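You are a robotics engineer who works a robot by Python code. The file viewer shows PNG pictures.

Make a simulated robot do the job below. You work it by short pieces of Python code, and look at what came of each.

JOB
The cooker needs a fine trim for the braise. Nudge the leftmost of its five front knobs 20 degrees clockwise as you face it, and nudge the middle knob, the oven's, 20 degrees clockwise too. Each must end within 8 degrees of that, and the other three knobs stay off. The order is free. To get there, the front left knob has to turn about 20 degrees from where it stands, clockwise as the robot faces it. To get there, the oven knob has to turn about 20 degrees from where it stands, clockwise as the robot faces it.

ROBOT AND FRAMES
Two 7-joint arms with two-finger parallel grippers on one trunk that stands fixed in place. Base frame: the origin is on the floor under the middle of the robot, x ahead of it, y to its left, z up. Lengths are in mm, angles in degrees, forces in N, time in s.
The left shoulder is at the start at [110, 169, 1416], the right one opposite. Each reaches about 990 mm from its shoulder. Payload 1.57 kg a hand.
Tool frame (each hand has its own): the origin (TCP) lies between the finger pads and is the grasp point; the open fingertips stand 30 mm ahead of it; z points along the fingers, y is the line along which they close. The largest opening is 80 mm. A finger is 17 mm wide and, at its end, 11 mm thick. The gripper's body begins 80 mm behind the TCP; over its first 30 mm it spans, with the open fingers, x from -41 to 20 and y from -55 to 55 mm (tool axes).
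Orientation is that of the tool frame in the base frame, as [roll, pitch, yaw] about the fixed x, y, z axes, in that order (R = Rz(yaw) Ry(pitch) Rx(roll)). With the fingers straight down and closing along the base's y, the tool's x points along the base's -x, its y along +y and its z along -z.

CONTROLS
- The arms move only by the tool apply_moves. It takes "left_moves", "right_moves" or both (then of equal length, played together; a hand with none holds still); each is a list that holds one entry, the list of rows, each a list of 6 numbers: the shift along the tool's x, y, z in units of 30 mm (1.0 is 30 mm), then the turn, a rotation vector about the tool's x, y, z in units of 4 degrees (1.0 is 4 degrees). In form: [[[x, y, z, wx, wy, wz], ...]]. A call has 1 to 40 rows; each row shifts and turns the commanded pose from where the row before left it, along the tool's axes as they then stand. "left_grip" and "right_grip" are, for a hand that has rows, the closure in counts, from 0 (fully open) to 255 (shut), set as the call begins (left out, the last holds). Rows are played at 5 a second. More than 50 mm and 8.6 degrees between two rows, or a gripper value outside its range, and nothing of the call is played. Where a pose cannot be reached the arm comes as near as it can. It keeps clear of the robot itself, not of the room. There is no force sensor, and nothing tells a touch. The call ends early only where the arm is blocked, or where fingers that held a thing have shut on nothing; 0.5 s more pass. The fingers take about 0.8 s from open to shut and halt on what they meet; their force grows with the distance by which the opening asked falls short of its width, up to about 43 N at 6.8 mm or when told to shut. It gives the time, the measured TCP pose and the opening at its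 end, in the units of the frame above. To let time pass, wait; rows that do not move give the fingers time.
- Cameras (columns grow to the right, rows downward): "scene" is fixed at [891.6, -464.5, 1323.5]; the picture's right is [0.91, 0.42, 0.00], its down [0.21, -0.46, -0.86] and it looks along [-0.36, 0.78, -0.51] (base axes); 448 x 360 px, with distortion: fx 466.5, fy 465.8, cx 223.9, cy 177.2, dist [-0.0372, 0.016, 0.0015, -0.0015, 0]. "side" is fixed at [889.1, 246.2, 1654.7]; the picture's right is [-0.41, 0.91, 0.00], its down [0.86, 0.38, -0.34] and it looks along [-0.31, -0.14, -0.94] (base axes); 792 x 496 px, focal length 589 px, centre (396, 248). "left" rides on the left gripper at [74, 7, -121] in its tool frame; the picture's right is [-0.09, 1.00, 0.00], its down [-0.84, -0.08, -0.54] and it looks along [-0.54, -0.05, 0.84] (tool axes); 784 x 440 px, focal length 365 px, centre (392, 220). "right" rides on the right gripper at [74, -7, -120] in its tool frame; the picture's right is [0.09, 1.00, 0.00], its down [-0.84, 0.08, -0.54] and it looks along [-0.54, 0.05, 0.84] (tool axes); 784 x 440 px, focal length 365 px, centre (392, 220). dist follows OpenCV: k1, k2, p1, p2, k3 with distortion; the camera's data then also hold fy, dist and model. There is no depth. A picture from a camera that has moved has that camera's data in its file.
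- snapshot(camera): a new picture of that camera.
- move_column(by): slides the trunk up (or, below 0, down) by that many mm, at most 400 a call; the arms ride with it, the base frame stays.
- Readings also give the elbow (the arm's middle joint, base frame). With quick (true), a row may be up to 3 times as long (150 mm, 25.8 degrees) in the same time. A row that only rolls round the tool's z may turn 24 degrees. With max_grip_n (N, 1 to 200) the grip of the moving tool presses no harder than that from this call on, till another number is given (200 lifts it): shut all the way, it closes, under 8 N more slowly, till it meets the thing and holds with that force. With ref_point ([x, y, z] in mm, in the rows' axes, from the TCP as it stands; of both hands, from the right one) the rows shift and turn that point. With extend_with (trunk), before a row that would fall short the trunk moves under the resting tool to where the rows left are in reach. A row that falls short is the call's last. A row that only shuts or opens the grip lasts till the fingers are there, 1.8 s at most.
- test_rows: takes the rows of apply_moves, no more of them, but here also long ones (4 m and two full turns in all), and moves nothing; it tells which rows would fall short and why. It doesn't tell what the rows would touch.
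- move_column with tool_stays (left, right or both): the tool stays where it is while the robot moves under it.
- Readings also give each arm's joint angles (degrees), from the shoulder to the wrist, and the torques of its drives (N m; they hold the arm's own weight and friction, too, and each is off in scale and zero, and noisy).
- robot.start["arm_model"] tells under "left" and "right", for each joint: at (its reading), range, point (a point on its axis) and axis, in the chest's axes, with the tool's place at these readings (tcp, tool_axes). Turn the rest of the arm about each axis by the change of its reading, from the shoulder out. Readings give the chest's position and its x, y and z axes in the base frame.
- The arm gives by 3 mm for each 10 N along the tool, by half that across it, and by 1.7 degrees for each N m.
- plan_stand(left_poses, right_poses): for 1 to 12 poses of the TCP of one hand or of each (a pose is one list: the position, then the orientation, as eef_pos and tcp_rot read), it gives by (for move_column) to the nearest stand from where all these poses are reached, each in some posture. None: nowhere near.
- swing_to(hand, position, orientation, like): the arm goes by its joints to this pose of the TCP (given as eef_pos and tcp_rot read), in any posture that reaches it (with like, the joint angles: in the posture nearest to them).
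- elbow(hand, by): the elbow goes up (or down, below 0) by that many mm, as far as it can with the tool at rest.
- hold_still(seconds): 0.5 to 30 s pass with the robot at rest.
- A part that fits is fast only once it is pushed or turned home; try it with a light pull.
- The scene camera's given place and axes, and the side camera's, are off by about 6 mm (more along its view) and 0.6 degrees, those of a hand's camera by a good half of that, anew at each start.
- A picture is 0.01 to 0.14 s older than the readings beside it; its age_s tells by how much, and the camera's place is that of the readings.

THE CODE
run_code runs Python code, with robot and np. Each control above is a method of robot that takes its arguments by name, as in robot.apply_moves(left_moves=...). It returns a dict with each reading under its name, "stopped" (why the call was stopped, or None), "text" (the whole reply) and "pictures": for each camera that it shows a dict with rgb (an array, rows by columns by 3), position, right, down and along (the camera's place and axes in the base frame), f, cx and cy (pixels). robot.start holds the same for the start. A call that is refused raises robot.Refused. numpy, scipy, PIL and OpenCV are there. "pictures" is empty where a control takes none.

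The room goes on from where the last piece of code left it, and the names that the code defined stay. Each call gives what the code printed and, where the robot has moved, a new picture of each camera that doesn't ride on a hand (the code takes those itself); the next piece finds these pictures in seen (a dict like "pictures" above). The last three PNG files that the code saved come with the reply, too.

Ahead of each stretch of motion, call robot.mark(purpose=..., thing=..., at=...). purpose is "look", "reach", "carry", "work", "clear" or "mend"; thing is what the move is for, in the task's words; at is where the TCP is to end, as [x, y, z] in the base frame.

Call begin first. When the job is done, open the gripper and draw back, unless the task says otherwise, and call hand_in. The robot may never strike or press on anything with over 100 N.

Request:
begin()

```text
The code runs in /workdir/runs/start0.
clock: 0.0
left_eef_pos: [587.7, 404.4, 1004.2]
left_tcp_rot: [-179.9, -0.2, -180.0]
left_grip_width: 80.0
left_joint angles: [-24.7, 22.6, 36.7, 9.3, 24.3, -39.4, -35.5]
left_joint torques: [-0.02, 8.6, 3.6, 4.37, 0.03, -0.01, -0.01]
left_elbow: [428.7, 292.7, 1222.9]
right_eef_pos: [702.2, -122.2, 1064.3]
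right_tcp_rot: [-179.9, -0.2, 179.9]
right_grip_width: 80.0
right_joint angles: [20.0, 28.9, -17.0, 8.1, -2.1, -39.8, 12.9]
right_joint torques: [-1.72, 17.92, -1.06, 3.32, 0.23, 0.19, -0.1]
right_elbow: [514.0, -165.1, 1282.1]
trunk travel left (down, up): [-730.0, 160.0]
chest position: [4.0, 1.0, 1330.4]
chest axes: [[1.0, 0.0, -0.0034], [0.0, 1.0, -0.0004], [0.0034, 0.0004, 1.0]]
at 0 s; pictures: scene, side
```

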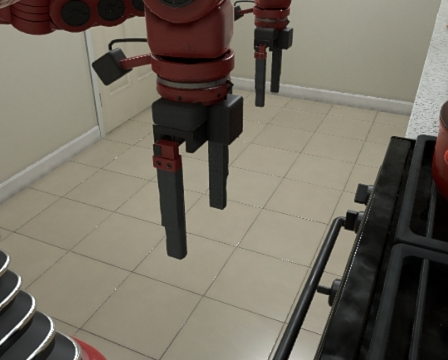

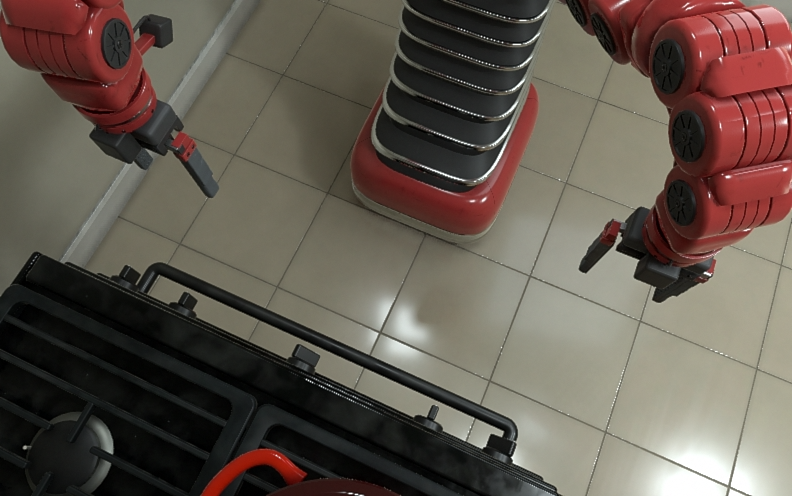

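```python
from PIL import Image
import json
print(robot.start.keys())
print(robot.start['text'])
print(robot.start['arm_model'])
P={}
for c in ['scene','side','left','right']:
    r=robot.snapshot(camera=c)
    P[c]=r['pictures'][c]
    print(c,{k:v for k,v in P[c].items() if k!='rgb'})
def up(img,s,name,box=None):
    im=Image.fromarray(img)
    if box: im=im.crop(box)
    im=im.resize((int(im.width*s),int(im.height*s)),Image.BICUBIC); im.save(name)
up(P['left']['rgb'],1.5,'l0.png');up(P['right']['rgb'],1.5,'r0.png');up(P['side']['rgb'],2,'s0.png')
```

```text
dict_keys(['stopped', 'text', 'clock', 'left_eef_pos', 'left_tcp_rot', 'left_grip_width', 'left_joint angles', 'left_joint torques', 'left_elbow', 'right_eef_pos', 'right_tcp_rot', 'right_grip_width', 'right_joint angles', 'right_joint torques', 'right_elbow', 'trunk travel left (down, up)', 'chest position', 'chest axes', 'pictures', 'arm_model'])
clock: 0.0
left_eef_pos: [587.7, 404.4, 1004.2]
left_tcp_rot: [-179.9, -0.2, -180.0]
left_grip_width: 80.0
left_joint angles: [-24.7, 22.6, 36.7, 9.3, 24.3, -39.4, -35.5]
left_joint torques: [-0.02, 8.6, 3.6, 4.37, 0.03, -0.01, -0.01]
left_elbow: [428.7, 292.7, 1222.9]
right_eef_pos: [702.2, -122.2, 1064.3]
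right_tcp_rot: [-179.9, -0.2, 179.9]
right_grip_width: 80.0
right_joint angles: [20.0, 28.9, -17.0, 8.1, -2.1, -39.8, 12.9]
right_joint torques: [-1.72, 17.92, -1.06, 3.32, 0.23, 0.19, -0.1]
right_elbow: [514.0, -165.1, 1282.1]
trunk travel left (down, up): [-730.0, 160.0]
chest position: [4.0, 1.0, 1330.4]
chest axes: [[1.0, 0.0, -0.0034], [0.0, 1.0, -0.0004], [0.0034, 0.0004, 1.0]]
{'left': {'at': [-24.66, 22.6, 36.74, 9.26, 24.34, -39.4, -35.52], 'range': [[-141.0, 141.0], [-24.0, 37.0], [-36.0, 36.0], [-17.0, 37.0], [-164.0, 164.0], [-39.0, 39.0], [-172.0, 172.0]], 'point': [[105.2, 168.8, 86.0], [163.0, 142.6, -92.6], [264.8, 133.8, -131.4], [424.0, 292.7, -104.1], [465.2, 322.2, -76.7], [580.2, 404.2, -106.3], [580.4, 404.2, -166.3]], 'axis': [[-0.0034, -0.0004, 1.0], [-1.2517, -2.7264, -0.0053], [0.6806, -0.3161, 1.8539], [2.7569, -2.5147, -1.4409], [-0.7156, -0.5125, -0.4747], [1.7431, -2.4416, 0.0083], [-0.0038, 0.0007, 1.0]], 'slides': [False, False, False, False, False, False, False], 'tcp': [581.0, 404.0, -321.3], 'tool_axes': [[-1.0, -0.0001, -0.0038], [-0.0001, 1.0, -0.0007], [0.0038, -0.0007, -1.0]]}, 'right': {'at': [20.04, 28.88, -16.99, 8.12, -2.13, -39.84, 12.91], 'range': [[-141.0, 141.0], [-24.0, 37.0], [-36.0, 36.0], [-17.0, 37.0], [-164.0, 164.0], [-39.0, 39.0], [-172.0, 172.0]], 'point': [[105.2, -169.9, 85.9], [177.6, -196.1, -80.0], [289.0, -218.8, -86.3], [507.0, -166.2, -48.5], [555.7, -155.1, -19.8], [693.4, -123.8, -46.6], [693.7, -123.7, -106.6]], 'axis': [[0.0034, 0.0004, -1.0], [-1.0283, -2.8183, -0.0046], [-0.1036, 0.0411, -1.9969], [0.9595, -3.8811, -0.1296], [0.8456, 0.1924, 0.4979], [0.6659, -2.9252, -0.0004], [0.0057, 0.0014, -1.0]], 'slides': [False, False, False, False, False, False, False], 'tcp': [694.6, -123.5, -261.6], 'tool_axes':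 [[-1.0, 0.0015, -0.0057], [0.0015, 1.0, 0.0014], [0.0057, 0.0014, -1.0]]}}
scene {'position': array([ 891.6, -464.5, 1323.5]), 'right': array([0.9061, 0.4232, 0.    ]), 'down': array([ 0.2142, -0.4587, -0.8624]), 'along': array([-0.3649,  0.7814, -0.5062]), 'f': 466.5, 'cx': 223.9, 'cy': 177.2, 'fy': 465.8, 'dist': array([-0.0372,  0.016 ,  0.0015, -0.0015,  0.    ]), 'model': 'radial', 'age_s': 0.016}
side {'position': array([ 889.1,  246.2, 1654.7]), 'right': array([-0.4076,  0.9132,  0.    ]), 'down': array([ 0.858 ,  0.383 , -0.3423]), 'along': array([-0.3125, -0.1395, -0.9396]), 'f': 588.7, 'cx': 396.0, 'cy': 248.0, 'age_s': 0.03}
left {'position': array([ 514.9,  412.8, 1124.7]), 'right': array([ 0.0931,  0.9957, -0.0016]), 'down': array([ 0.8376, -0.0775,  0.5409]), 'along': array([ 0.5384, -0.0517, -0.8411]), 'f': 364.8, 'cx': 392.0, 'cy': 220.0, 'age_s': 0.042}
right {'position': array([ 628. , -128.1, 1186.4]), 'right': array([-0.0917,  0.9958,  0.0011]), 'down': array([0.8375, 0.0765, 0.541 ]), 'along': array([ 0.5386,  0.0505, -0.8411]), 'f': 364.8, 'cx': 392.0, 'cy': 220.0, 'age_s': 0.045}
at 0 s; pictures: l0.png, r0.png, s0.png
```

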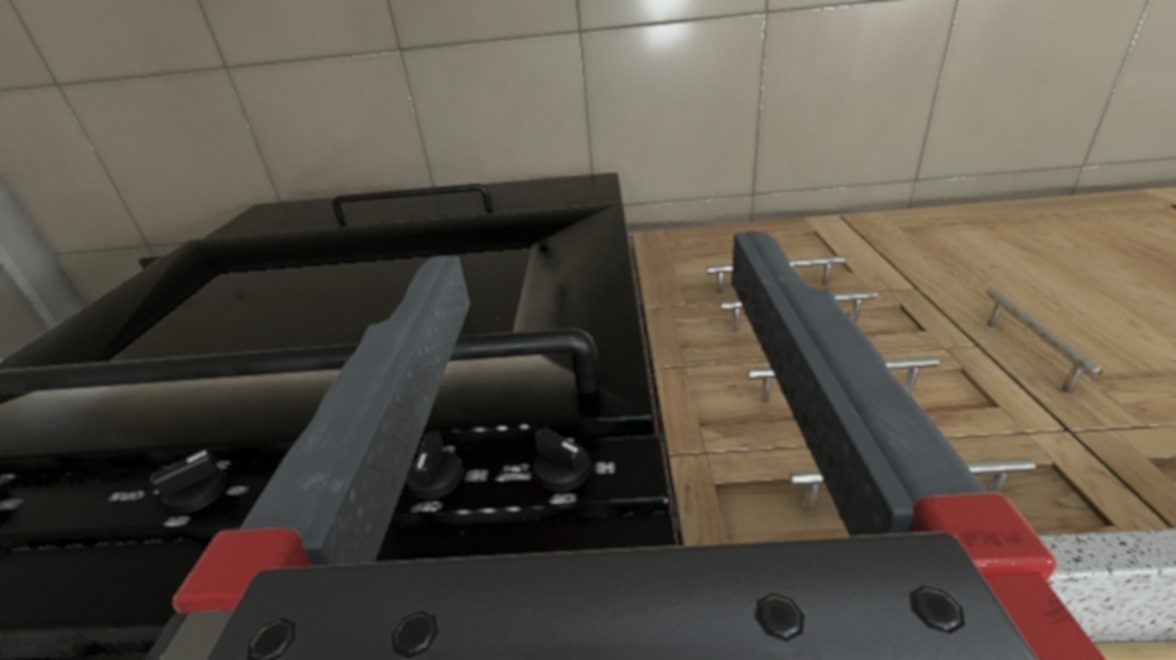

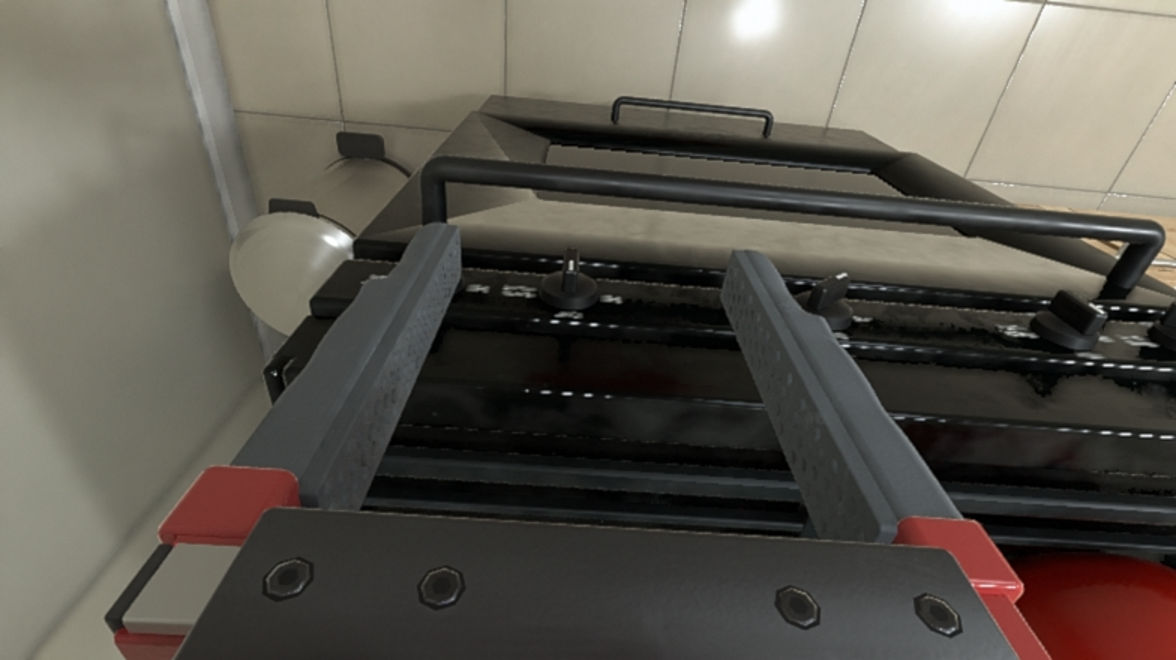

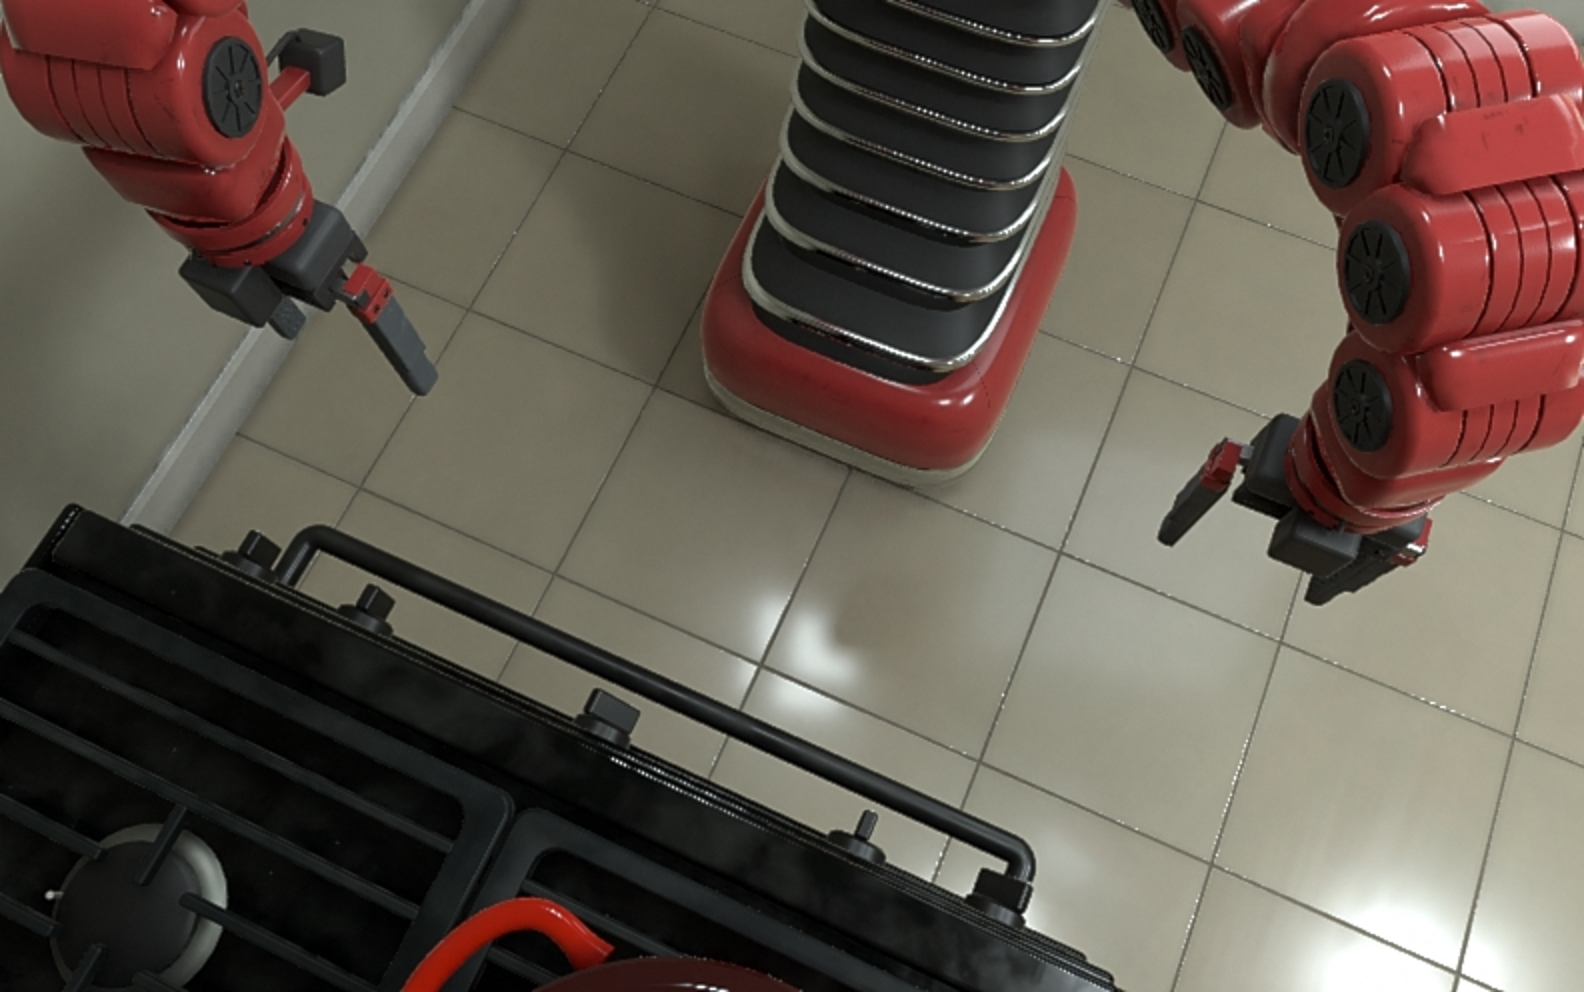

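```python
def avg(c,n=8):
    ims=[]
    for i in range(n):
        p=robot.snapshot(camera=c)['pictures'][c]; ims.append(p['rgb'].astype(float))
    p=dict(p); p['rgb']=np.mean(ims,0); return p
A={c:avg(c) for c in ['scene','side','left','right']}
from PIL import ImageDraw
def crop(p,box,s,gamma=0.6,step=10):
    img=np.clip(255*(np.asarray(p['rgb'],float)/255)**gamma,0,255).astype(np.uint8)
    im=Image.fromarray(img).crop(box); im=im.resize((im.width*s,im.height*s),Image.BICUBIC)
    d=ImageDraw.Draw(im)
    for x in range((box[0]//step+1)*step,box[2],step):
        X=(x-box[0]+.5)*s; d.line([(X,0),(X,6)],fill=(255,255,0)); d.text((X+2,6),str(x),fill=(255,255,0))
    for y in range((box[1]//step+1)*step,box[3],step):
        Y=(y-box[1]+.5)*s; d.line([(0,Y),(6,Y)],fill=(255,255,0)); d.text((8,Y-4),str(y),fill=(255,255,0))
    return im
def tile(ims,name,cols=3):
    w=max(i.width for i in ims);h=max(i.height for i in ims)
    rows=(len(ims)+cols-1)//cols
    o=Image.new('RGB',(w*cols,h*rows))
    for k,i in enumerate(ims): o.paste(i,((k%cols)*w,(k//cols)*h))
    o.save(name)
def cb(u,v,r=30): return (u-r,v-r,u+r,v+r)
tile([crop(A['side'],cb(*c),9) for c in [(127,278),(185,305),(304,358),(430,420),(500,447),(520,450)]],'a.png')
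tile([crop(A['left'],cb(*c,r=36),8) for c in [(126,322),(288,312),(374,308)]]+[crop(A['right'],cb(*c,r=36),8) for c in [(380,188),(550,202),(712,214)]],'b.png')
tile([crop(A['scene'],(290,165,400,330),6)],'c.png',1)
```

```text
at 0 s; pictures: a.png, b.png, c.png
```

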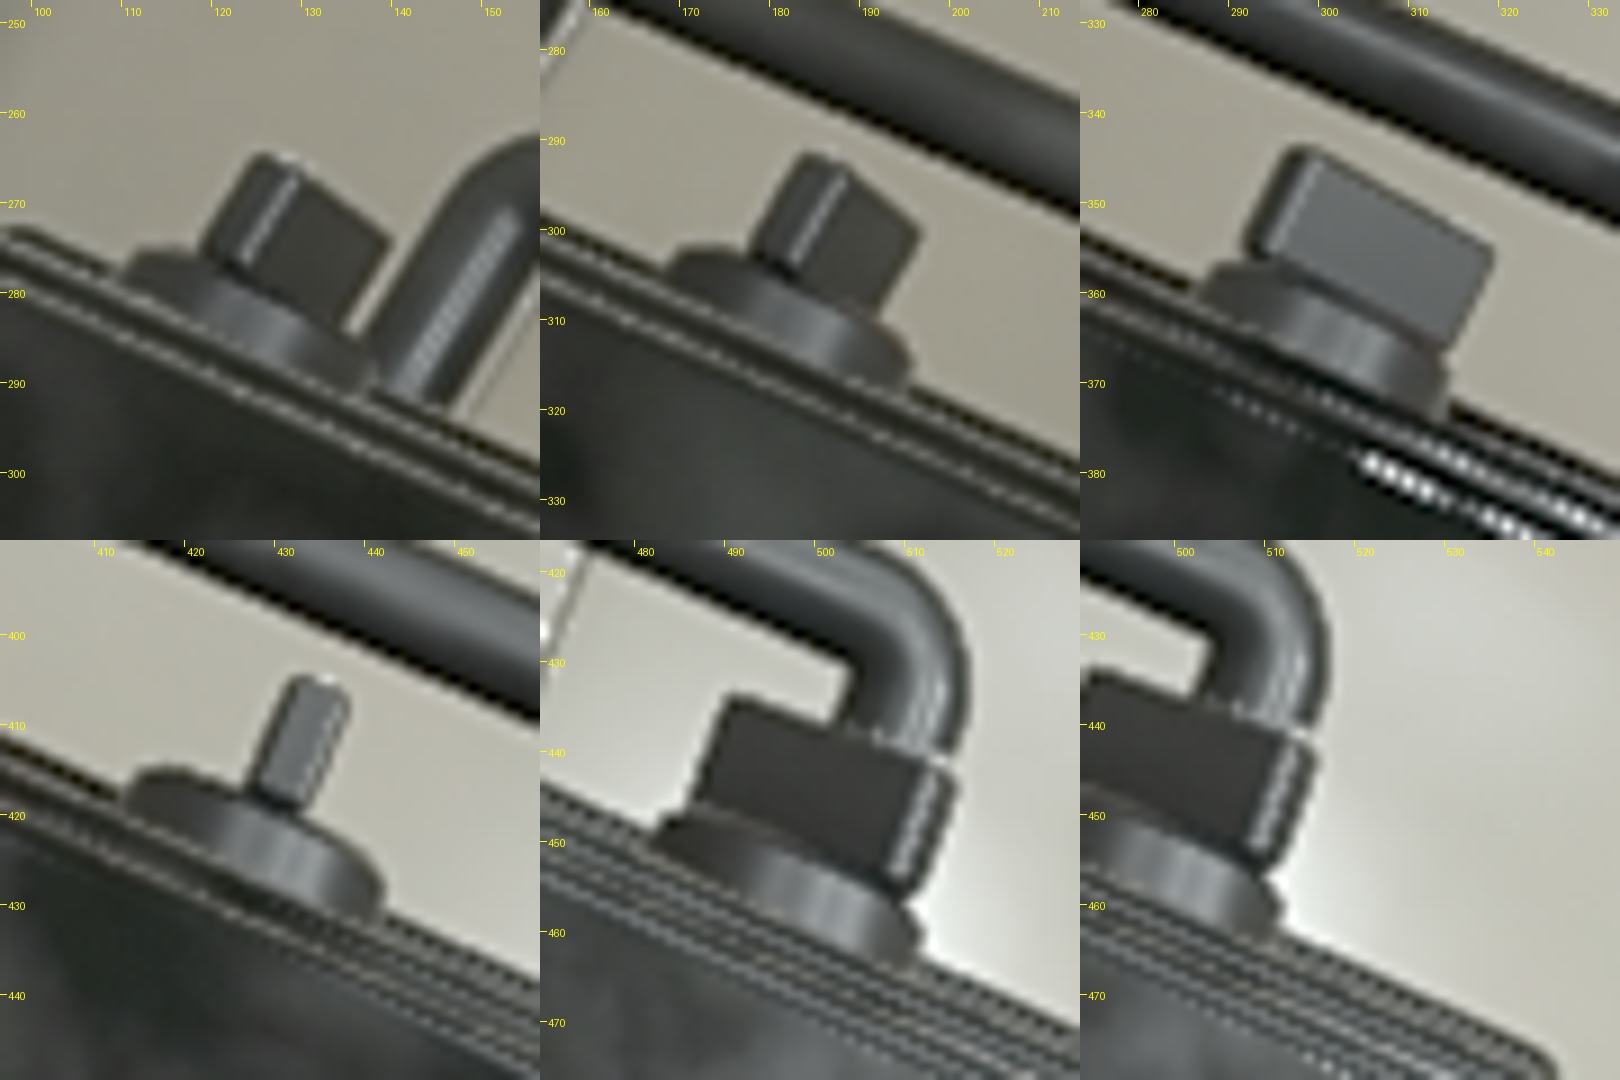

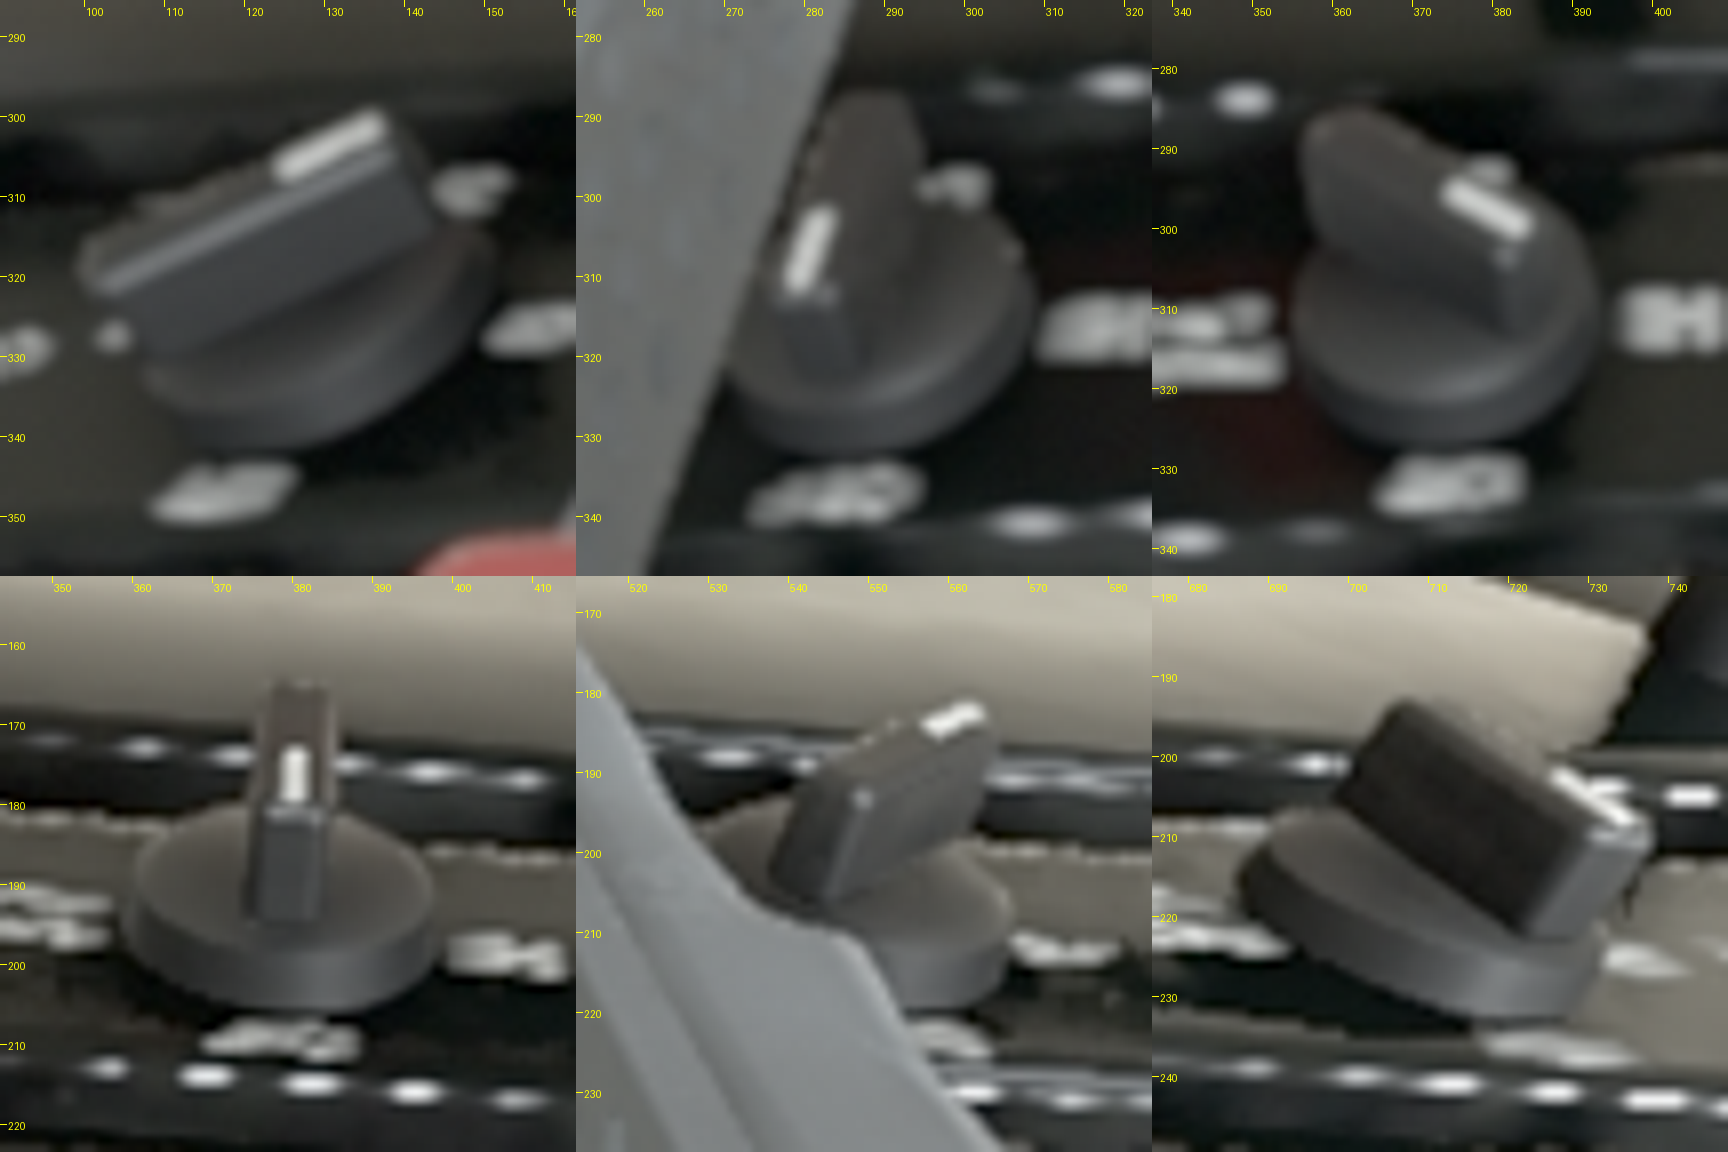

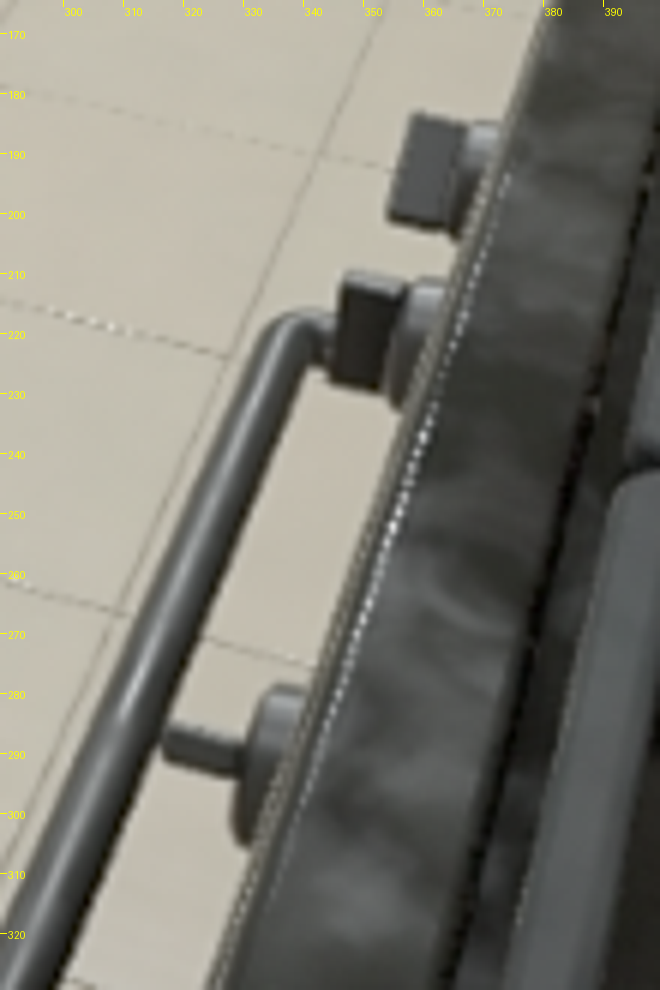

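```python
import cv2
from scipy.spatial.transform import Rotation as Rot
def ray(p,u,v):
    x=(u-p['cx'])/p['f']; y=(v-p['cy'])/p.get('fy',p['f'])
    if 'dist' in p:
        K=np.array([[p['f'],0,p['cx']],[0,p['fy'],p['cy']],[0,0,1]])
        x,y=cv2.undistortPoints(np.array([[[u,v]]],float),K,np.array(p['dist']))[0,0]
    d=p['along']+x*p['right']+y*p['down']; return np.array(p['position'],float),d/np.linalg.norm(d)
def proj(p,X):
    X=np.atleast_2d(X)-p['position']
    x=X@p['right']/(X@p['along']); y=X@p['down']/(X@p['along'])
    if 'dist' in p:
        k1,k2,p1,p2,k3=p['dist']; r2=x*x+y*y; s=1+k1*r2+k2*r2**2+k3*r2**3
        x,y=x*s+2*p1*x*y+p2*(r2+2*x*x), y*s+p1*(r2+2*y*y)+2*p2*x*y
    return np.c_[p['cx']+p['f']*x,p['cy']+p.get('fy',p['f'])*y]
def tri(obs):
    M=np.zeros((3,3));b=np.zeros(3)
    for p,u,v in obs:
        o,d=ray(p,u,v); Q=np.eye(3)-np.outer(d,d); M+=Q;b+=Q@o
    X=np.linalg.solve(M,b)
    return X.round(1),[ (proj(p,X)[0]-[u,v]).round(1) for p,u,v in obs]
L,R_,S,C=A['left'],A['right'],A['side'],A['scene']
print('oven in',tri([(L,124,307),(R_,557.3,184.5)]))
print('oven out',tri([(L,137,300.5),(R_,564,182)]))
print('k2 in',tri([(L,282.3,301.5),(R_,725.5,202)]))
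print('k2 out',tri([(L,279,312),(R_,735.5,208.2)]))
print('k2 out',tri([(L,279,312),(R_,735.5,208.2),(S,436,405.5),(C,348,211)]))
print('k1 out',tri([(L,384.5,299.8),(S,514,441)]))
print('k1 in',tri([(L,374,294.5),(S,507,438.5)]))
print('k1 out',tri([(L,384.5,299.8),(S,514,441),(C,358,184)]))
print('k4 out',tri([(R_,380.2,179.5),(S,187,292.5)]))
print('handle L corner',tri([(L,388,228),(R_,768,154),(S,509,425),(C,338,219)]))
print('handle R corner',tri([(R_,291,112),(S,156,267)]))
```

```text
oven in (array([797.8,  73.2, 823.3]), [array([-0.2, -0.6]), array([0.1, 0.7])])
oven out (array([797.4,  84.1, 814.9]), [array([-0.1, -0.2]), array([0. , 0.3])])
k2 in (array([797.4, 263.2, 832.4]), [array([-0.1, -0.5]), array([0.1, 0.4])])
k2 out (array([797.5, 263.2, 847. ]), [array([-0.3, -1.1]), array([0.3, 1. ])])
k2 out (array([800.3, 264.2, 844. ]), [array([ 2. , -1.4]), array([-2.5,  1.9]), array([-0.6, -1.7]), array([-0., -1.])])
k1 out (array([801.3, 377.5, 837.2]), [array([0.1, 0. ]), array([-0.1, -0. ])])
k1 in (array([800.8, 367.4, 829.2]), [array([1.7, 0.4]), array([-1.2, -0.9])])
k1 out (array([799.8, 377.3, 837.4]), [array([-0.2, -0.8]), array([ 0.2, -1.2]), array([ 1.2, -0.1])])
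k4 out (array([ 802.2, -123.6,  835.2]), [array([ 0.7, -0.5]), array([-0.7,  0.1])])
handle L corner (array([770.3, 380.7, 738.8]), [array([-2., -2.]), array([-0.3,  2. ]), array([ 1.7, -0.8]), array([1. , 0.3])])
handle R corner (array([ 773.2, -241.9,  725.8]), [array([ 0.1, -0.1]), array([-0.1,  0. ])])
at 0 s; pictures: none, as the robot has not moved
```

```python
def Rk(roll,tilt=0,yaw=0):
    # tool z along +x, tool x down at roll 0; roll>0 is clockwise as the robot faces the cooker
    R0=np.array([[0,0,1],[0,1,0],[-1,0,0]],float)
    return Rot.from_euler('z',yaw,degrees=True).as_matrix()@Rot.from_euler('y',tilt,degrees=True).as_matrix()@R0@Rot.from_euler('z',roll,degrees=True).as_matrix()
def rpy(R): return Rot.from_matrix(R).as_euler('xyz',degrees=True)
def Rof(r): return Rot.from_euler('xyz',r,degrees=True).as_matrix()
def pose(p,R): return [float(x) for x in list(p)+list(rpy(R))]
k1=[pose([x,363,826],Rk(r)) for x in (730,785) for r in (-50,-30)]
ko=[pose([x,69,826],Rk(r)) for x in (730,785) for r in (52,72)]
print(k1,ko)
for kw in [dict(left_poses=k1),dict(left_poses=ko),dict(left_poses=k1+ko),dict(right_poses=ko),dict(left_poses=k1,right_poses=ko)]:
    try: print(list(kw),robot.plan_stand(**kw)['text'])
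    except Exception as e: print(e)
```

```text
[[730.0, 363.0, 826.0, -90.0, 40.00000000000001, -90.0], [730.0, 363.0, 826.0, -90.0, 60.00000000000001, -90.0], [785.0, 363.0, 826.0, -90.0, 40.00000000000001, -90.0], [785.0, 363.0, 826.0, -90.0, 60.00000000000001, -90.0]] [[730.0, 69.0, 826.0, 90.0, 38.0, 90.0], [730.0, 69.0, 826.0, 90.0, 18.0, 90.0], [785.0, 69.0, 826.0, 90.0, 38.0, 90.0], [785.0, 69.0, 826.0, 90.0, 18.0, 90.0]]
['left_poses'] by: -300.0
['left_poses'] by: -200.0
['left_poses'] by: -300.0
['right_poses'] by: -300.0
['left_poses', 'right_poses'] by: -300.0
at 0 s; pictures: scene, side
```

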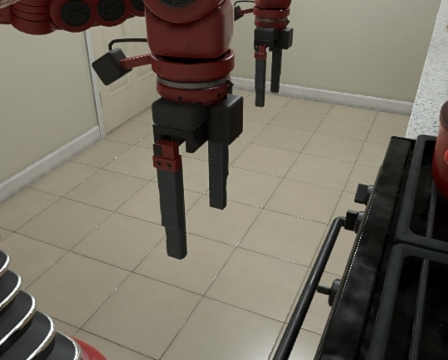

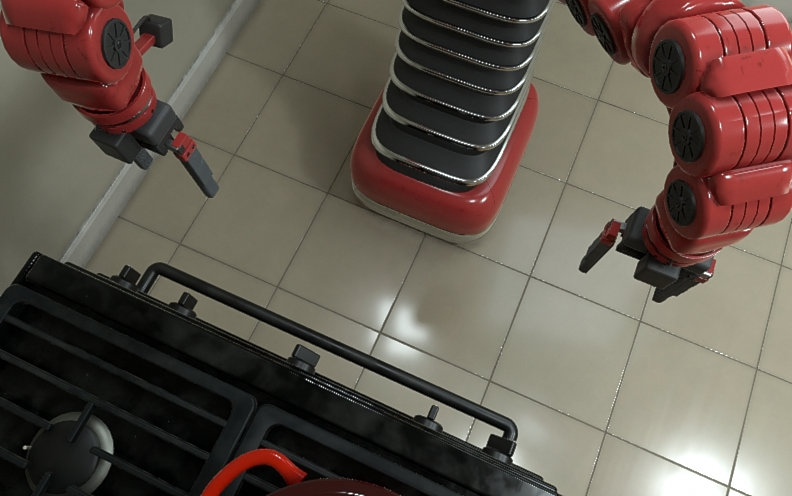

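```python
from scipy.optimize import least_squares
AM=robot.start['arm_model']
ch0=np.array(robot.start['chest position']); chA=np.array(robot.start['chest axes']).T
def fk(h,q,dz=0):
    m=AM[h]; Rr=np.eye(3); t=np.zeros(3); pts=[]
    for i in range(7):
        p=np.array(m['point'][i]); pts.append(Rr@p+t)
        Ri=Rot.from_rotvec(np.array(m['axis'][i])*np.radians(q[i]-m['at'][i])).as_matrix()
        t=Rr@(p-Ri@p)+t; Rr=Rr@Ri
    tcp=Rr@np.array(m['tcp'])+t; Rt=Rr@np.array(m['tool_axes']).T
    o=ch0+[0,0,dz]
    return chA@tcp+o, chA@Rt, np.array(pts)@chA.T+o
def ik(h,p,R,dz,q0,wc=0.3,w0=0.0):
    rg=np.array(AM[h]['range']); mid=rg.mean(1); half=(rg[:,1]-rg[:,0])/2
    q0=np.clip(q0,rg[:,0]+.01,rg[:,1]-.01)
    def f(q):
        a,b,_=fk(h,q,dz)
        return np.r_[a-p,5*np.degrees(Rot.from_matrix(b@R.T).as_rotvec()),wc*((q-mid)/half)**3,w0*(q-q0)/half]
    s=least_squares(f,q0,bounds=(rg[:,0],rg[:,1]),max_nfev=100)
    return s.x,np.linalg.norm(s.fun[:6])
from scipy.spatial.transform import Slerp
def interp(p0,R0,p1,R1,n):
    rv=Rot.from_matrix(R0.T@R1).as_rotvec()
    return [(np.array(p0)+(np.array(p1)-p0)*s,R0@Rot.from_rotvec(rv*s).as_matrix()) for s in np.linspace(0,1,n+1)[1:]]
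pL=np.array(robot.start['left_eef_pos']);RL=Rof(robot.start['left_tcp_rot'])
for dz in (-300,-350,-400):
    q=np.array(AM['left']['at']); way=[(pL+[0,0,dz],RL),([700,363,826],Rk(-50)),([785,363,826],Rk(-50)),([785,363,826],Rk(-30)),([720,363,826],Rk(-30)),([720,69,826],Rk(52)),([785,69,826],Rk(52)),([785,69,826],Rk(72)),([690,69,826],Rk(72))]
    print('dz',dz)
    for a,b in zip(way[:-1],way[1:]):
        em=0
        for p,R in interp(np.array(a[0],float),a[1],b[0],b[1],5):
            q,e=ik('left',p,R,dz,q,w0=0.5); em=max(em,e)
        print(b[0],q.round(0),round(e,1),round(em,1),fk('left',q,dz)[2][[2,3,5]].round(0).tolist())
```

```text
dz -300
[700, 363, 826] [ -15.   27.   36.  -17.  120.  -29. -109.] 36.6 36.6 [[278.0, 161.0, 923.0], [404.0, 344.0, 968.0], [510.0, 394.0, 816.0]]
[785, 363, 826] [ -19.   26.   32.  -14.  135.  -26. -104.] 0.0 24.7 [[277.0, 149.0, 918.0], [441.0, 301.0, 954.0], [570.0, 363.0, 826.0]]
[785, 363, 826] [ -20.   26.   32.  -14.  135.  -26. -123.] 0.0 0.0 [[276.0, 146.0, 917.0], [440.0, 298.0, 951.0], [570.0, 363.0, 826.0]]
[720, 363, 826] [ -18.   27.   36.  -17.  124.  -28. -130.] 22.6 22.6 [[278.0, 153.0, 924.0], [412.0, 330.0, 969.0], [521.0, 381.0, 820.0]]
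[720, 69, 826] [ -37.    8.   26.   19.  164.   10. -172.] 4.0 102.5 [[215.0, 134.0, 843.0], [403.0, 207.0, 740.0], [505.0, 67.0, 822.0]]
[785, 69, 826] [ -39.   11.   25.   13.  160.    4. -172.] 0.0 2.9 [[224.0, 122.0, 850.0], [425.0, 178.0, 763.0], [570.0, 69.0, 826.0]]
[785, 69, 826] [ -53.    8.   36.   10.  161.    2. -172.] 4.2 4.2 [[200.0, 109.0, 842.0], [412.0, 175.0, 800.0], [571.0, 68.0, 822.0]]
[690, 69, 826] [ -44.    4.   35.   19.  164.   11. -172.] 17.5 17.5 [[195.0, 134.0, 836.0], [389.0, 232.0, 771.0], [477.0, 65.0, 807.0]]
dz -350
[700, 363, 826] [ -11.   32.   36.  -17.  111.  -26. -110.] 43.2 43.2 [[279.0, 172.0, 896.0], [381.0, 365.0, 956.0], [514.0, 402.0, 823.0]]
[785, 363, 826] [ -18.   30.   33.  -15.  128.  -23. -107.] 0.0 31.6 [[279.0, 150.0, 888.0], [426.0, 313.0, 942.0], [570.0, 363.0, 826.0]]
[785, 363, 826] [ -19.   30.   34.  -15.  127.  -23. -125.] 0.0 0.0 [[278.0, 147.0, 887.0], [425.0, 311.0, 940.0], [570.0, 363.0, 826.0]]
[720, 363, 826] [ -14.   31.   36.  -17.  116.  -25. -131.] 29.5 29.5 [[279.0, 163.0, 895.0], [391.0, 351.0, 955.0], [526.0, 389.0, 823.0]]
[720, 69, 826] [ -39.    9.   27.   19.  164.   11. -172.] 26.0 122.4 [[218.0, 126.0, 796.0], [415.0, 196.0, 708.0], [509.0, 56.0, 800.0]]
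[785, 69, 826] [ -44.   12.   29.   12.  164.    4. -172.] 16.9 24.5 [[222.0, 110.0, 802.0], [431.0, 168.0, 738.0], [573.0, 60.0, 810.0]]
[785, 69, 826] [ -52.   10.   36.   10.  158.    2. -172.] 28.1 28.1 [[206.0, 102.0, 796.0], [420.0, 168.0, 762.0], [577.0, 63.0, 796.0]]
[690, 69, 826] [ -45.    5.   36.   19.  164.   11. -172.] 41.9 41.9 [[199.0, 129.0, 788.0], [397.0, 226.0, 737.0], [482.0, 60.0, 780.0]]
dz -400
[700, 363, 826] [  -9.   36.   36.  -17.  104.  -22. -109.] 43.5 43.5 [[275.0, 178.0, 868.0], [357.0, 377.0, 940.0], [513.0, 404.0, 832.0]]
[785, 363, 826] [ -18.   33.   34.  -15.  122.  -21. -107.] 0.0 32.4 [[277.0, 152.0, 855.0], [409.0, 323.0, 923.0], [570.0, 363.0, 826.0]]
[785, 363, 826] [ -19.   33.   35.  -14.  121.  -21. -126.] 0.0 0.0 [[277.0, 148.0, 854.0], [409.0, 320.0, 921.0], [570.0, 363.0, 826.0]]
[720, 363, 826] [ -12.   35.   36.  -17.  109.  -22. -131.] 30.4 30.4 [[276.0, 169.0, 866.0], [369.0, 363.0, 937.0], [526.0, 390.0, 829.0]]
[720, 69, 826] [-11.  37.  -3. -16.  23.  15. -67.] 0.1 129.3 [[273.0, 172.0, 874.0], [451.0, 117.0, 1004.0], [505.0, 69.0, 826.0]]
[785, 69, 826] [ 16.  33. -18.  -6.  51.   8. -95.] 0.0 0.0 [[259.0, 248.0, 855.0], [455.0, 173.0, 939.0], [570.0, 69.0, 826.0]]
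[785, 69, 826] [  25.   31.  -22.   -4.   62.    7. -129.] 0.0 0.0 [[246.0, 271.0, 844.0], [450.0, 195.0, 907.0], [570.0, 69.0, 826.0]]
[690, 69, 826] [  42.   37.  -36.   -8.   66.   10. -113.] 2.4 2.4 [[206.0, 302.0, 874.0], [378.0, 175.0, 950.0], [477.0, 68.0, 825.0]]
at 0 s; pictures: none, as the robot has not moved
```

```python
import time
def rodr(v):
    a=np.sqrt(v@v)
    if a<1e-12: return np.eye(3)
    k=v/a; K=np.array([[0,-k[2],k[1]],[k[2],0,-k[0]],[-k[1],k[0],0]])
    return np.eye(3)+np.sin(a)*K+(1-np.cos(a))*K@K
MM={h:{k:np.array(v,float) for k,v in AM[h].items()} for h in AM}
def fkJ(h,q,dz=0):
    m=MM[h]; Rr=np.eye(3); t=np.zeros(3); pts=[];axs=[]
    for i in range(7):
        p=m['point'][i]; pts.append(Rr@p+t); axs.append(Rr@m['axis'][i])
        Ri=rodr(m['axis'][i]*np.radians(q[i]-m['at'][i]))
        t=Rr@(p-Ri@p)+t; Rr=Rr@Ri
    o=ch0+[0,0,dz]
    tcp=chA@(Rr@m['tcp']+t)+o; Rt=chA@Rr@m['tool_axes'].T
    pts=np.array(pts)@chA.T+o; axs=np.array(axs)@chA.T
    J=np.r_[np.cross(axs,tcp-pts).T*np.pi/180,5*axs.T]
    return tcp,Rt,pts,J
def ik(h,p,R,dz,q0,wc=0.3,w0=0.0):
    rg=MM[h]['range']; mid=rg.mean(1); half=(rg[:,1]-rg[:,0])/2
    q0=np.clip(q0,rg[:,0]+.01,rg[:,1]-.01); c={}
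    def f(q):
        a,b,_,J=fkJ(h,q,dz); c['J']=J
        return np.r_[a-p,5*np.degrees(cv2.Rodrigues(b@R.T)[0].ravel()),wc*((q-mid)/half)**3,w0*(q-q0)/half]
    def j(q):
        return np.r_[c['J'],np.diag(3*wc*((q-mid)/half)**2/half),np.diag(w0/half)]
    s=least_squares(f,q0,jac=j,bounds=(rg[:,0],rg[:,1]),max_nfev=60,x_scale=half)
    return s.x,np.linalg.norm(s.fun[:6])
rng=np.random.default_rng(0)
def fam(h,p,R,dz,n=14):
    rg=MM[h]['range']; out=[]
    for i in range(n):
        q,e=ik(h,np.array(p,float),R,dz,rng.uniform(rg[:,0],rg[:,1]),wc=3)
        if e<2 and not any(np.abs(q-o).max()<15 for o in out): out.append(q)
    return out
t=time.time()
for dz in (-250,-300,-400,-500):
    for h,p,r in [('left',[730,363,826],-50),('left',[730,69,826],52),('right',[730,69,826],52)]:
        print(dz,h,p,r)
        for q in fam(h,p,Rk(r),dz): print('    ',q.round(0),fkJ(h,q,dz)[2][3].round(0))
print(time.time()-t)
```

```text
-250 left [730, 363, 826] -50
     [ 49.  26. -21.  -5. -15.  10.  55.] [416. 348. 990.]
     [ -11.    7.   19.   17. -104.    1. -172.] [354. 293. 748.]
     [-16.  26.  22.  -8. -35.  17.  84.] [480. 258. 982.]
     [ -7.   8.  34.  15. 123.  -7. -11.] [324. 383. 836.]
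     [ 37.  11.  -9.  26.  32. -19.  15.] [347. 310. 749.]
     [-29.  -0.  36.  19. -34.  -6. 158.] [327. 328. 814.]
     [  45.   10.  -26.   12. -139.    4.  147.] [372. 236. 811.]
-250 left [730, 69, 826] 52
     [-47.  28.  23. -11.   3.  16. -49.] [ 471.   60. 1013.]
     [ 10.   8. -15.  16. 115.   1. 166.] [354. 133. 743.]
     [  12.    8.  -34.   14. -128.   -7.   15.] [325.  42. 837.]
     [ -4.   9. -19.  29. -27. -16. -70.] [334.  49. 765.]
     [ -37.    7.   25.   17.  153.    7. -161.] [393. 210. 778.]
     [-40.   6.  17.  30. -25. -23.  -8.] [371. 157. 736.]
-250 right [730, 69, 826] 52
     [-49.  11.  12.  24. -39. -20.  98.] [352.  -3. 758.]
     [-22.  11. -15.  25. -55. -15.  67.] [331.  56. 775.]
     [-38.  11.  16.  15. 133.   8. -56.] [397. -74. 779.]
     [ -77.   14.   26.   -2. -122.  -12. -138.] [325.  66. 844.]
     [-61.  10.  22.  21. -34. -20. 114.] [349. -15. 782.]
     [ -8.  11.  -8.  17. 108.   6. -71.] [385. -48. 749.]
-300 left [730, 363, 826] -50
     [ 74.  15. -28.   4.  81.  -8. -69.] [324. 382. 816.]
     [ 51.  29. -23.  -6. -11.   9.  58.] [409. 340. 984.]
     [ 44.  11. -18.  26.  21. -23.  10.] [365. 287. 733.]
     [  45.   11.  -26.   13. -155.    5.  164.] [379. 240. 770.]
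     [ 13.  12.  15.  29.  35. -20.  58.] [348. 376. 732.]
-300 left [730, 69, 826] 52
     [ 25.  28. -25.  -7.  41.  14. -89.] [449. 178. 970.]
     [-109.  -11.   36.   -3.  -61.   -3.  135.] [334.  78. 761.]
     [ 13.   9. -20.  16. 121.   3. 152.] [362. 115. 720.]
     [-46.  31.  23. -12.  -0.  15. -55.] [ 466.   79. 1011.]
     [ -5.  11. -21.  31. -30. -19. -74.] [348.  33. 739.]
     [-37.   8.  18.  32. -17. -27. -15.] [394. 158. 707.]
-300 right [730, 69, 826] 52
     [  3.  10. -19.  17. 101.   5. -83.] [382. -27. 729.]
     [ -81.   15.   30.   -2. -121.   -9. -142.] [324.  70. 823.]
     [-20.  13. -17.  27. -50. -18.  53.] [341.  67. 747.]
     [   9.   28.  -35.  -17. -119.  -29. -148.] [410.  14. 976.]
     [-82.  15.  31.   7. -48. -10. 140.] [324.  65. 826.]
-400 left [730, 363, 826] -50
     [ -7.  37.  17. -13. -44.  13.  75.] [439. 288. 985.]
     [ 43.  15. -21.  28.   9. -28.  21.] [401. 288. 691.]
     [  -8.   13.   23.   17. -126.    9. -146.] [405. 321. 675.]
     [ 77.  24. -31.   2.  82.  -5. -50.] [328. 405. 819.]
     [ 12.  16.  19.  30.  41. -24.  67.] [375. 401. 700.]
     [ 51.  36. -24.  -8. -10.   7.  72.] [391. 309. 962.]
-400 left [730, 69, 826] 52
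     [ -7.  16. -23.  32. -40. -25. -78.] [379.  10. 704.]
     [ 11.  14. -23.  17. 130.   8. 141.] [400. 103. 676.]
     [-35.  14.  20.  34.  -5. -32. -24.] [443. 153. 669.]
     [  39.   33.  -32.   -5.   65.    9. -107.] [410. 200. 918.]
-400 right [730, 69, 826] 52
     [-84.  24.  33.   3. -61.  -7. 128.] [326.  95. 832.]
     [ -84.   21.   34.   -2. -125.   -7. -154.] [326.  82. 800.]
     [  2.  15. -21.  17. 115.  10. -99.] [416. -10. 683.]
     [-20.  17. -20.  29. -52. -23.  42.] [365.  90. 709.]
     [-49.  16.  19.  28. -18. -28.  80.] [408.  -5. 686.]
-500 left [730, 363, 826] -50
     [  -8.   20.   22.   16. -132.   14. -147.] [450. 311. 653.]
     [ 75.  33. -28.  -1.  98.  -6. -41.] [326. 398. 825.]
     [ 45.  21. -23.  27.   3. -30.  31.] [420. 309. 668.]
     [ 10.  22.  21.  29.  48. -28.  66.] [401. 406. 677.]
-500 left [730, 69, 826] 52
     [  46.   32.  -34.   -0.  101.    8. -147.] [398. 221. 813.]
     [ -6.  22. -24.  30. -48. -28. -74.] [406.   9. 680.]
     [-36.  20.  24.  33.   7. -36. -28.] [474. 146. 655.]
-500 right [730, 69, 826] 52
     [ 24.  22. -35.   9.  96.  13. -76.] [448. -73. 716.]
     [   3.   21.  -22.   15.  121.   14. -101.] [456. -13. 664.]
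     [-18.  22. -21.  28. -56. -26.  41.] [391.  98. 683.]
     [-82.  33.  30.   1. -75.  -7. 117.] [325.  90. 836.]
1.5552668571472168
at 0 s; pictures: none, as the robot has not moved
```

```python
def rows_of(p0,R0,poses):
    rows=[];p=np.array(p0,float);R=R0
    for p1,R1 in poses:
        rows.append([float(x) for x in np.r_[R.T@(np.array(p1)-p)/30,np.degrees(Rot.from_matrix(R.T@R1).as_rotvec())/4]]); p=np.array(p1,float);R=R1
    return rows
def onplane(p,u,v,n,c):
    o,d=ray(p,u,v); n=np.array(n,float); return o+d*(c-n@o)/(n@d)
print('right hand box', onplane(C,243,98,[0,1,0],-100).round(),onplane(C,243,128,[0,1,0],-100).round(),onplane(C,230,145,[0,1,0],-140).round(),onplane(C,235,30,[0,1,0],-122).round())
for dz in (-220,-250,-280,-320):
    z=826-dz
    way=[([735,363,z],Rk(-50)),([785,363,z],Rk(-50)),([785,363,z],Rk(-30)),([735,363,z],Rk(-30)),([735,69,z],Rk(52)),([785,69,z],Rk(52)),([785,69,z],Rk(72)),([700,69,z],Rk(72))]
    r=robot.test_rows(left_moves=[rows_of(pL,RL,way)]); print(dz,r['text'])
    for q0 in ([-16,26,22,-8,-35,17,84],[20,28,0,-8,-25,17,60]):
        q=np.array(q0,float)
        for p,R in way:
            q,e=ik('left',np.array(p,float),R,0,q,wc=1,w0=1); print('    ',p,q.round(0),round(e,1))
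```

```text
right hand box [ 740. -100. 1174.] [ 741. -100. 1145.] [ 746. -140. 1146.] [ 741. -122. 1239.]
-220 left hand would fall short: row 1 (row 1: joint 3, 6 at its end (1 is at the shoulder); short by 153.0 mm and 98.0 degrees; another posture of the arm reaches the last pose; with extend_with the robot looks for a place from which the rows are in reach)
     [735, 363, 1046] [-14.  24.  20.  -6. -31.  16.  85.] 0.0
     [785, 363, 1046] [-10.  23.  15.  -2. -34.  12.  90.] 0.0
     [785, 363, 1046] [-12.  22.  16.  -1. -34.  11.  72.] 0.0
     [735, 363, 1046] [-15.  24.  20.  -6. -32.  16.  65.] 0.0
     [735, 69, 1046] [-47.  26.  22.  -9.   6.  15. -47.] 0.0
     [785, 69, 1046] [-42.  25.  19.  -5.  10.  11. -51.] 0.0
     [785, 69, 1046] [-42.  25.  19.  -5.  10.  11. -70.] 0.0
     [700, 69, 1046] [-50.  26.  23. -12.   5.  19. -66.] 0.0
     [735, 363, 1046] [ 19.  26.  -2.  -8. -22.  15.  64.] 0.0
     [785, 363, 1046] [ 16.  25.  -2.  -3. -26.  11.  72.] 0.0
     [785, 363, 1046] [ 16.  25.  -2.  -3. -26.  11.  52.] 0.0
     [735, 363, 1046] [ 25.  26.  -6.  -8. -20.  15.  42.] 0.0
     [735, 69, 1046] [  0.  26. -10.  -9.  24.  17. -72.] 0.0
     [785, 69, 1046] [  1.  25.  -8.  -4.  26.  12. -78.] 0.0
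     [785, 69, 1046] [  1.  25.  -9.  -4.  26.  12. -99.] 0.0
     [700, 69, 1046] [ 14.  25. -19.  -9.  28.  19. -99.] 0.0
-250 left hand would fall short: row 1 (row 1: joint 3, 6 at its end (1 is at the shoulder); short by 163.0 mm and 98.0 degrees; another posture of the arm reaches the last pose; with extend_with the robot looks for a place from which the rows are in reach)
     [735, 363, 1076] [-16.  26.  21.  -7. -35.  16.  85.] 0.0
     [785, 363, 1076] [-13.  24.  17.  -3. -37.  12.  92.] 0.0
     [785, 363, 1076] [-14.  24.  18.  -3. -37.  12.  73.] 0.0
     [735, 363, 1076] [-17.  25.  22.  -7. -36.  16.  65.] 0.0
     [735, 69, 1076] [-48.  28.  23. -10.   3.  15. -49.] 0.0
     [785, 69, 1076] [-43.  27.  20.  -6.   6.  11. -51.] 0.0
     [785, 69, 1076] [-43.  27.  20.  -6.   6.  11. -71.] 0.0
     [700, 69, 1076] [-50.  28.  24. -13.   1.  18. -69.] 0.0
     [735, 363, 1076] [ 21.  28.  -3.  -9. -21.  15.  64.] 0.0
     [785, 363, 1076] [ 19.  27.  -3.  -5. -25.  10.  70.] 0.0
     [785, 363, 1076] [ 20.  27.  -4.  -5. -24.  10.  50.] 0.0
     [735, 363, 1076] [ 32.  28. -11.  -8. -17.  13.  40.] 0.0
     [735, 69, 1076] [  9.  27. -15.  -9.  29.  16. -77.] 0.0
     [785, 69, 1076] [  8.  26. -13.  -4.  31.  11. -85.] 0.0
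     [785, 69, 1076] [   9.   25.  -13.   -4.   31.   11. -105.] 0.0
     [700, 69, 1076] [  19.   26.  -23.   -9.   32.   18. -101.] 0.0
-280 left hand would fall short: row 1 (row 1: joint 3, 6 at its end (1 is at the shoulder); short by 178.0 mm and 98.0 degrees; another posture of the arm reaches the last pose; with extend_with the robot looks for a place from which the rows are in reach)
     [735, 363, 1106] [-17.  28.  23.  -8. -39.  16.  84.] 0.0
     [785, 363, 1106] [-15.  26.  19.  -4. -41.  12.  93.] 0.0
     [785, 363, 1106] [-17.  26.  20.  -4. -41.  12.  75.] 0.0
     [735, 363, 1106] [-18.  27.  24.  -8. -40.  16.  66.] 0.0
     [735, 69, 1106] [-48.  30.  24. -11.   0.  15. -52.] 0.0
     [785, 69, 1106] [-44.  29.  21.  -7.   4.  11. -52.] 0.0
     [785, 69, 1106] [-44.  29.  21.  -7.   4.  10. -72.] 0.0
     [700, 69, 1106] [-49.  30.  25. -14.  -1.  18. -72.] 0.0
     [735, 363, 1106] [ 23.  30.  -5. -10. -20.  15.  64.] 0.0
     [785, 363, 1106] [ 22.  28.  -5.  -6. -23.  10.  69.] 0.0
     [785, 363, 1106] [ 25.  28.  -7.  -5. -22.   9.  48.] 0.0
     [735, 363, 1106] [ 38.  29. -15.  -8. -14.  12.  40.] 0.0
     [735, 69, 1106] [ 14.  28. -19.  -9.  34.  15. -81.] 0.0
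     [785, 69, 1106] [ 13.  27. -16.  -4.  36.  11. -90.] 0.0
     [785, 69, 1106] [  13.   27.  -16.   -4.   36.   11. -110.] 0.0
     [700, 69, 1106] [  22.   28.  -25.  -10.   37.   17. -102.] 0.0
-320 left hand would fall short: row 1 (row 1: joint 3, 6 at its end (1 is at the shoulder); short by 202.0 mm and 98.0 degrees; another posture of the arm reaches the last pose; with extend_with the robot looks for a place from which the rows are in reach)
     [735, 363, 1146] [-18.  31.  24.  -9. -45.  15.  83.] 0.0
     [785, 363, 1146] [-17.  28.  21.  -5. -46.  11.  95.] 0.0
     [785, 363, 1146] [-19.  28.  22.  -4. -48.  11.  78.] 0.0
     [735, 363, 1146] [-20.  30.  25.  -9. -46.  15.  65.] 0.0
     [735, 69, 1146] [-47.  33.  24. -12.  -2.  14. -57.] 0.0
     [785, 69, 1146] [-43.  31.  21.  -8.   2.  10. -56.] 0.0
     [785, 69, 1146] [-43.  31.  21.  -8.   2.  10. -76.] 0.0
     [700, 69, 1146] [-47.  33.  24. -15.  -2.  18. -78.] 0.0
     [735, 363, 1146] [ 26.  32.  -7. -11. -18.  14.  65.] 0.0
     [785, 363, 1146] [ 26.  30.  -9.  -6. -22.   9.  70.] 0.0
     [785, 363, 1146] [ 32.  30. -12.  -5. -20.   8.  48.] 0.0
     [735, 363, 1146] [ 45.  31. -20.  -8. -11.  10.  42.] 0.0
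     [735, 69, 1146] [ 19.  31. -22.  -9.  40.  14. -84.] 0.0
     [785, 69, 1146] [ 18.  28. -19.  -4.  44.  10. -96.] 0.0
     [785, 69, 1146] [  18.   28.  -19.   -4.   43.   10. -115.] 0.0
     [700, 69, 1146] [  25.   31.  -27.  -10.   43.   15. -102.] 0.0
at 0 s; pictures: scene, side
```

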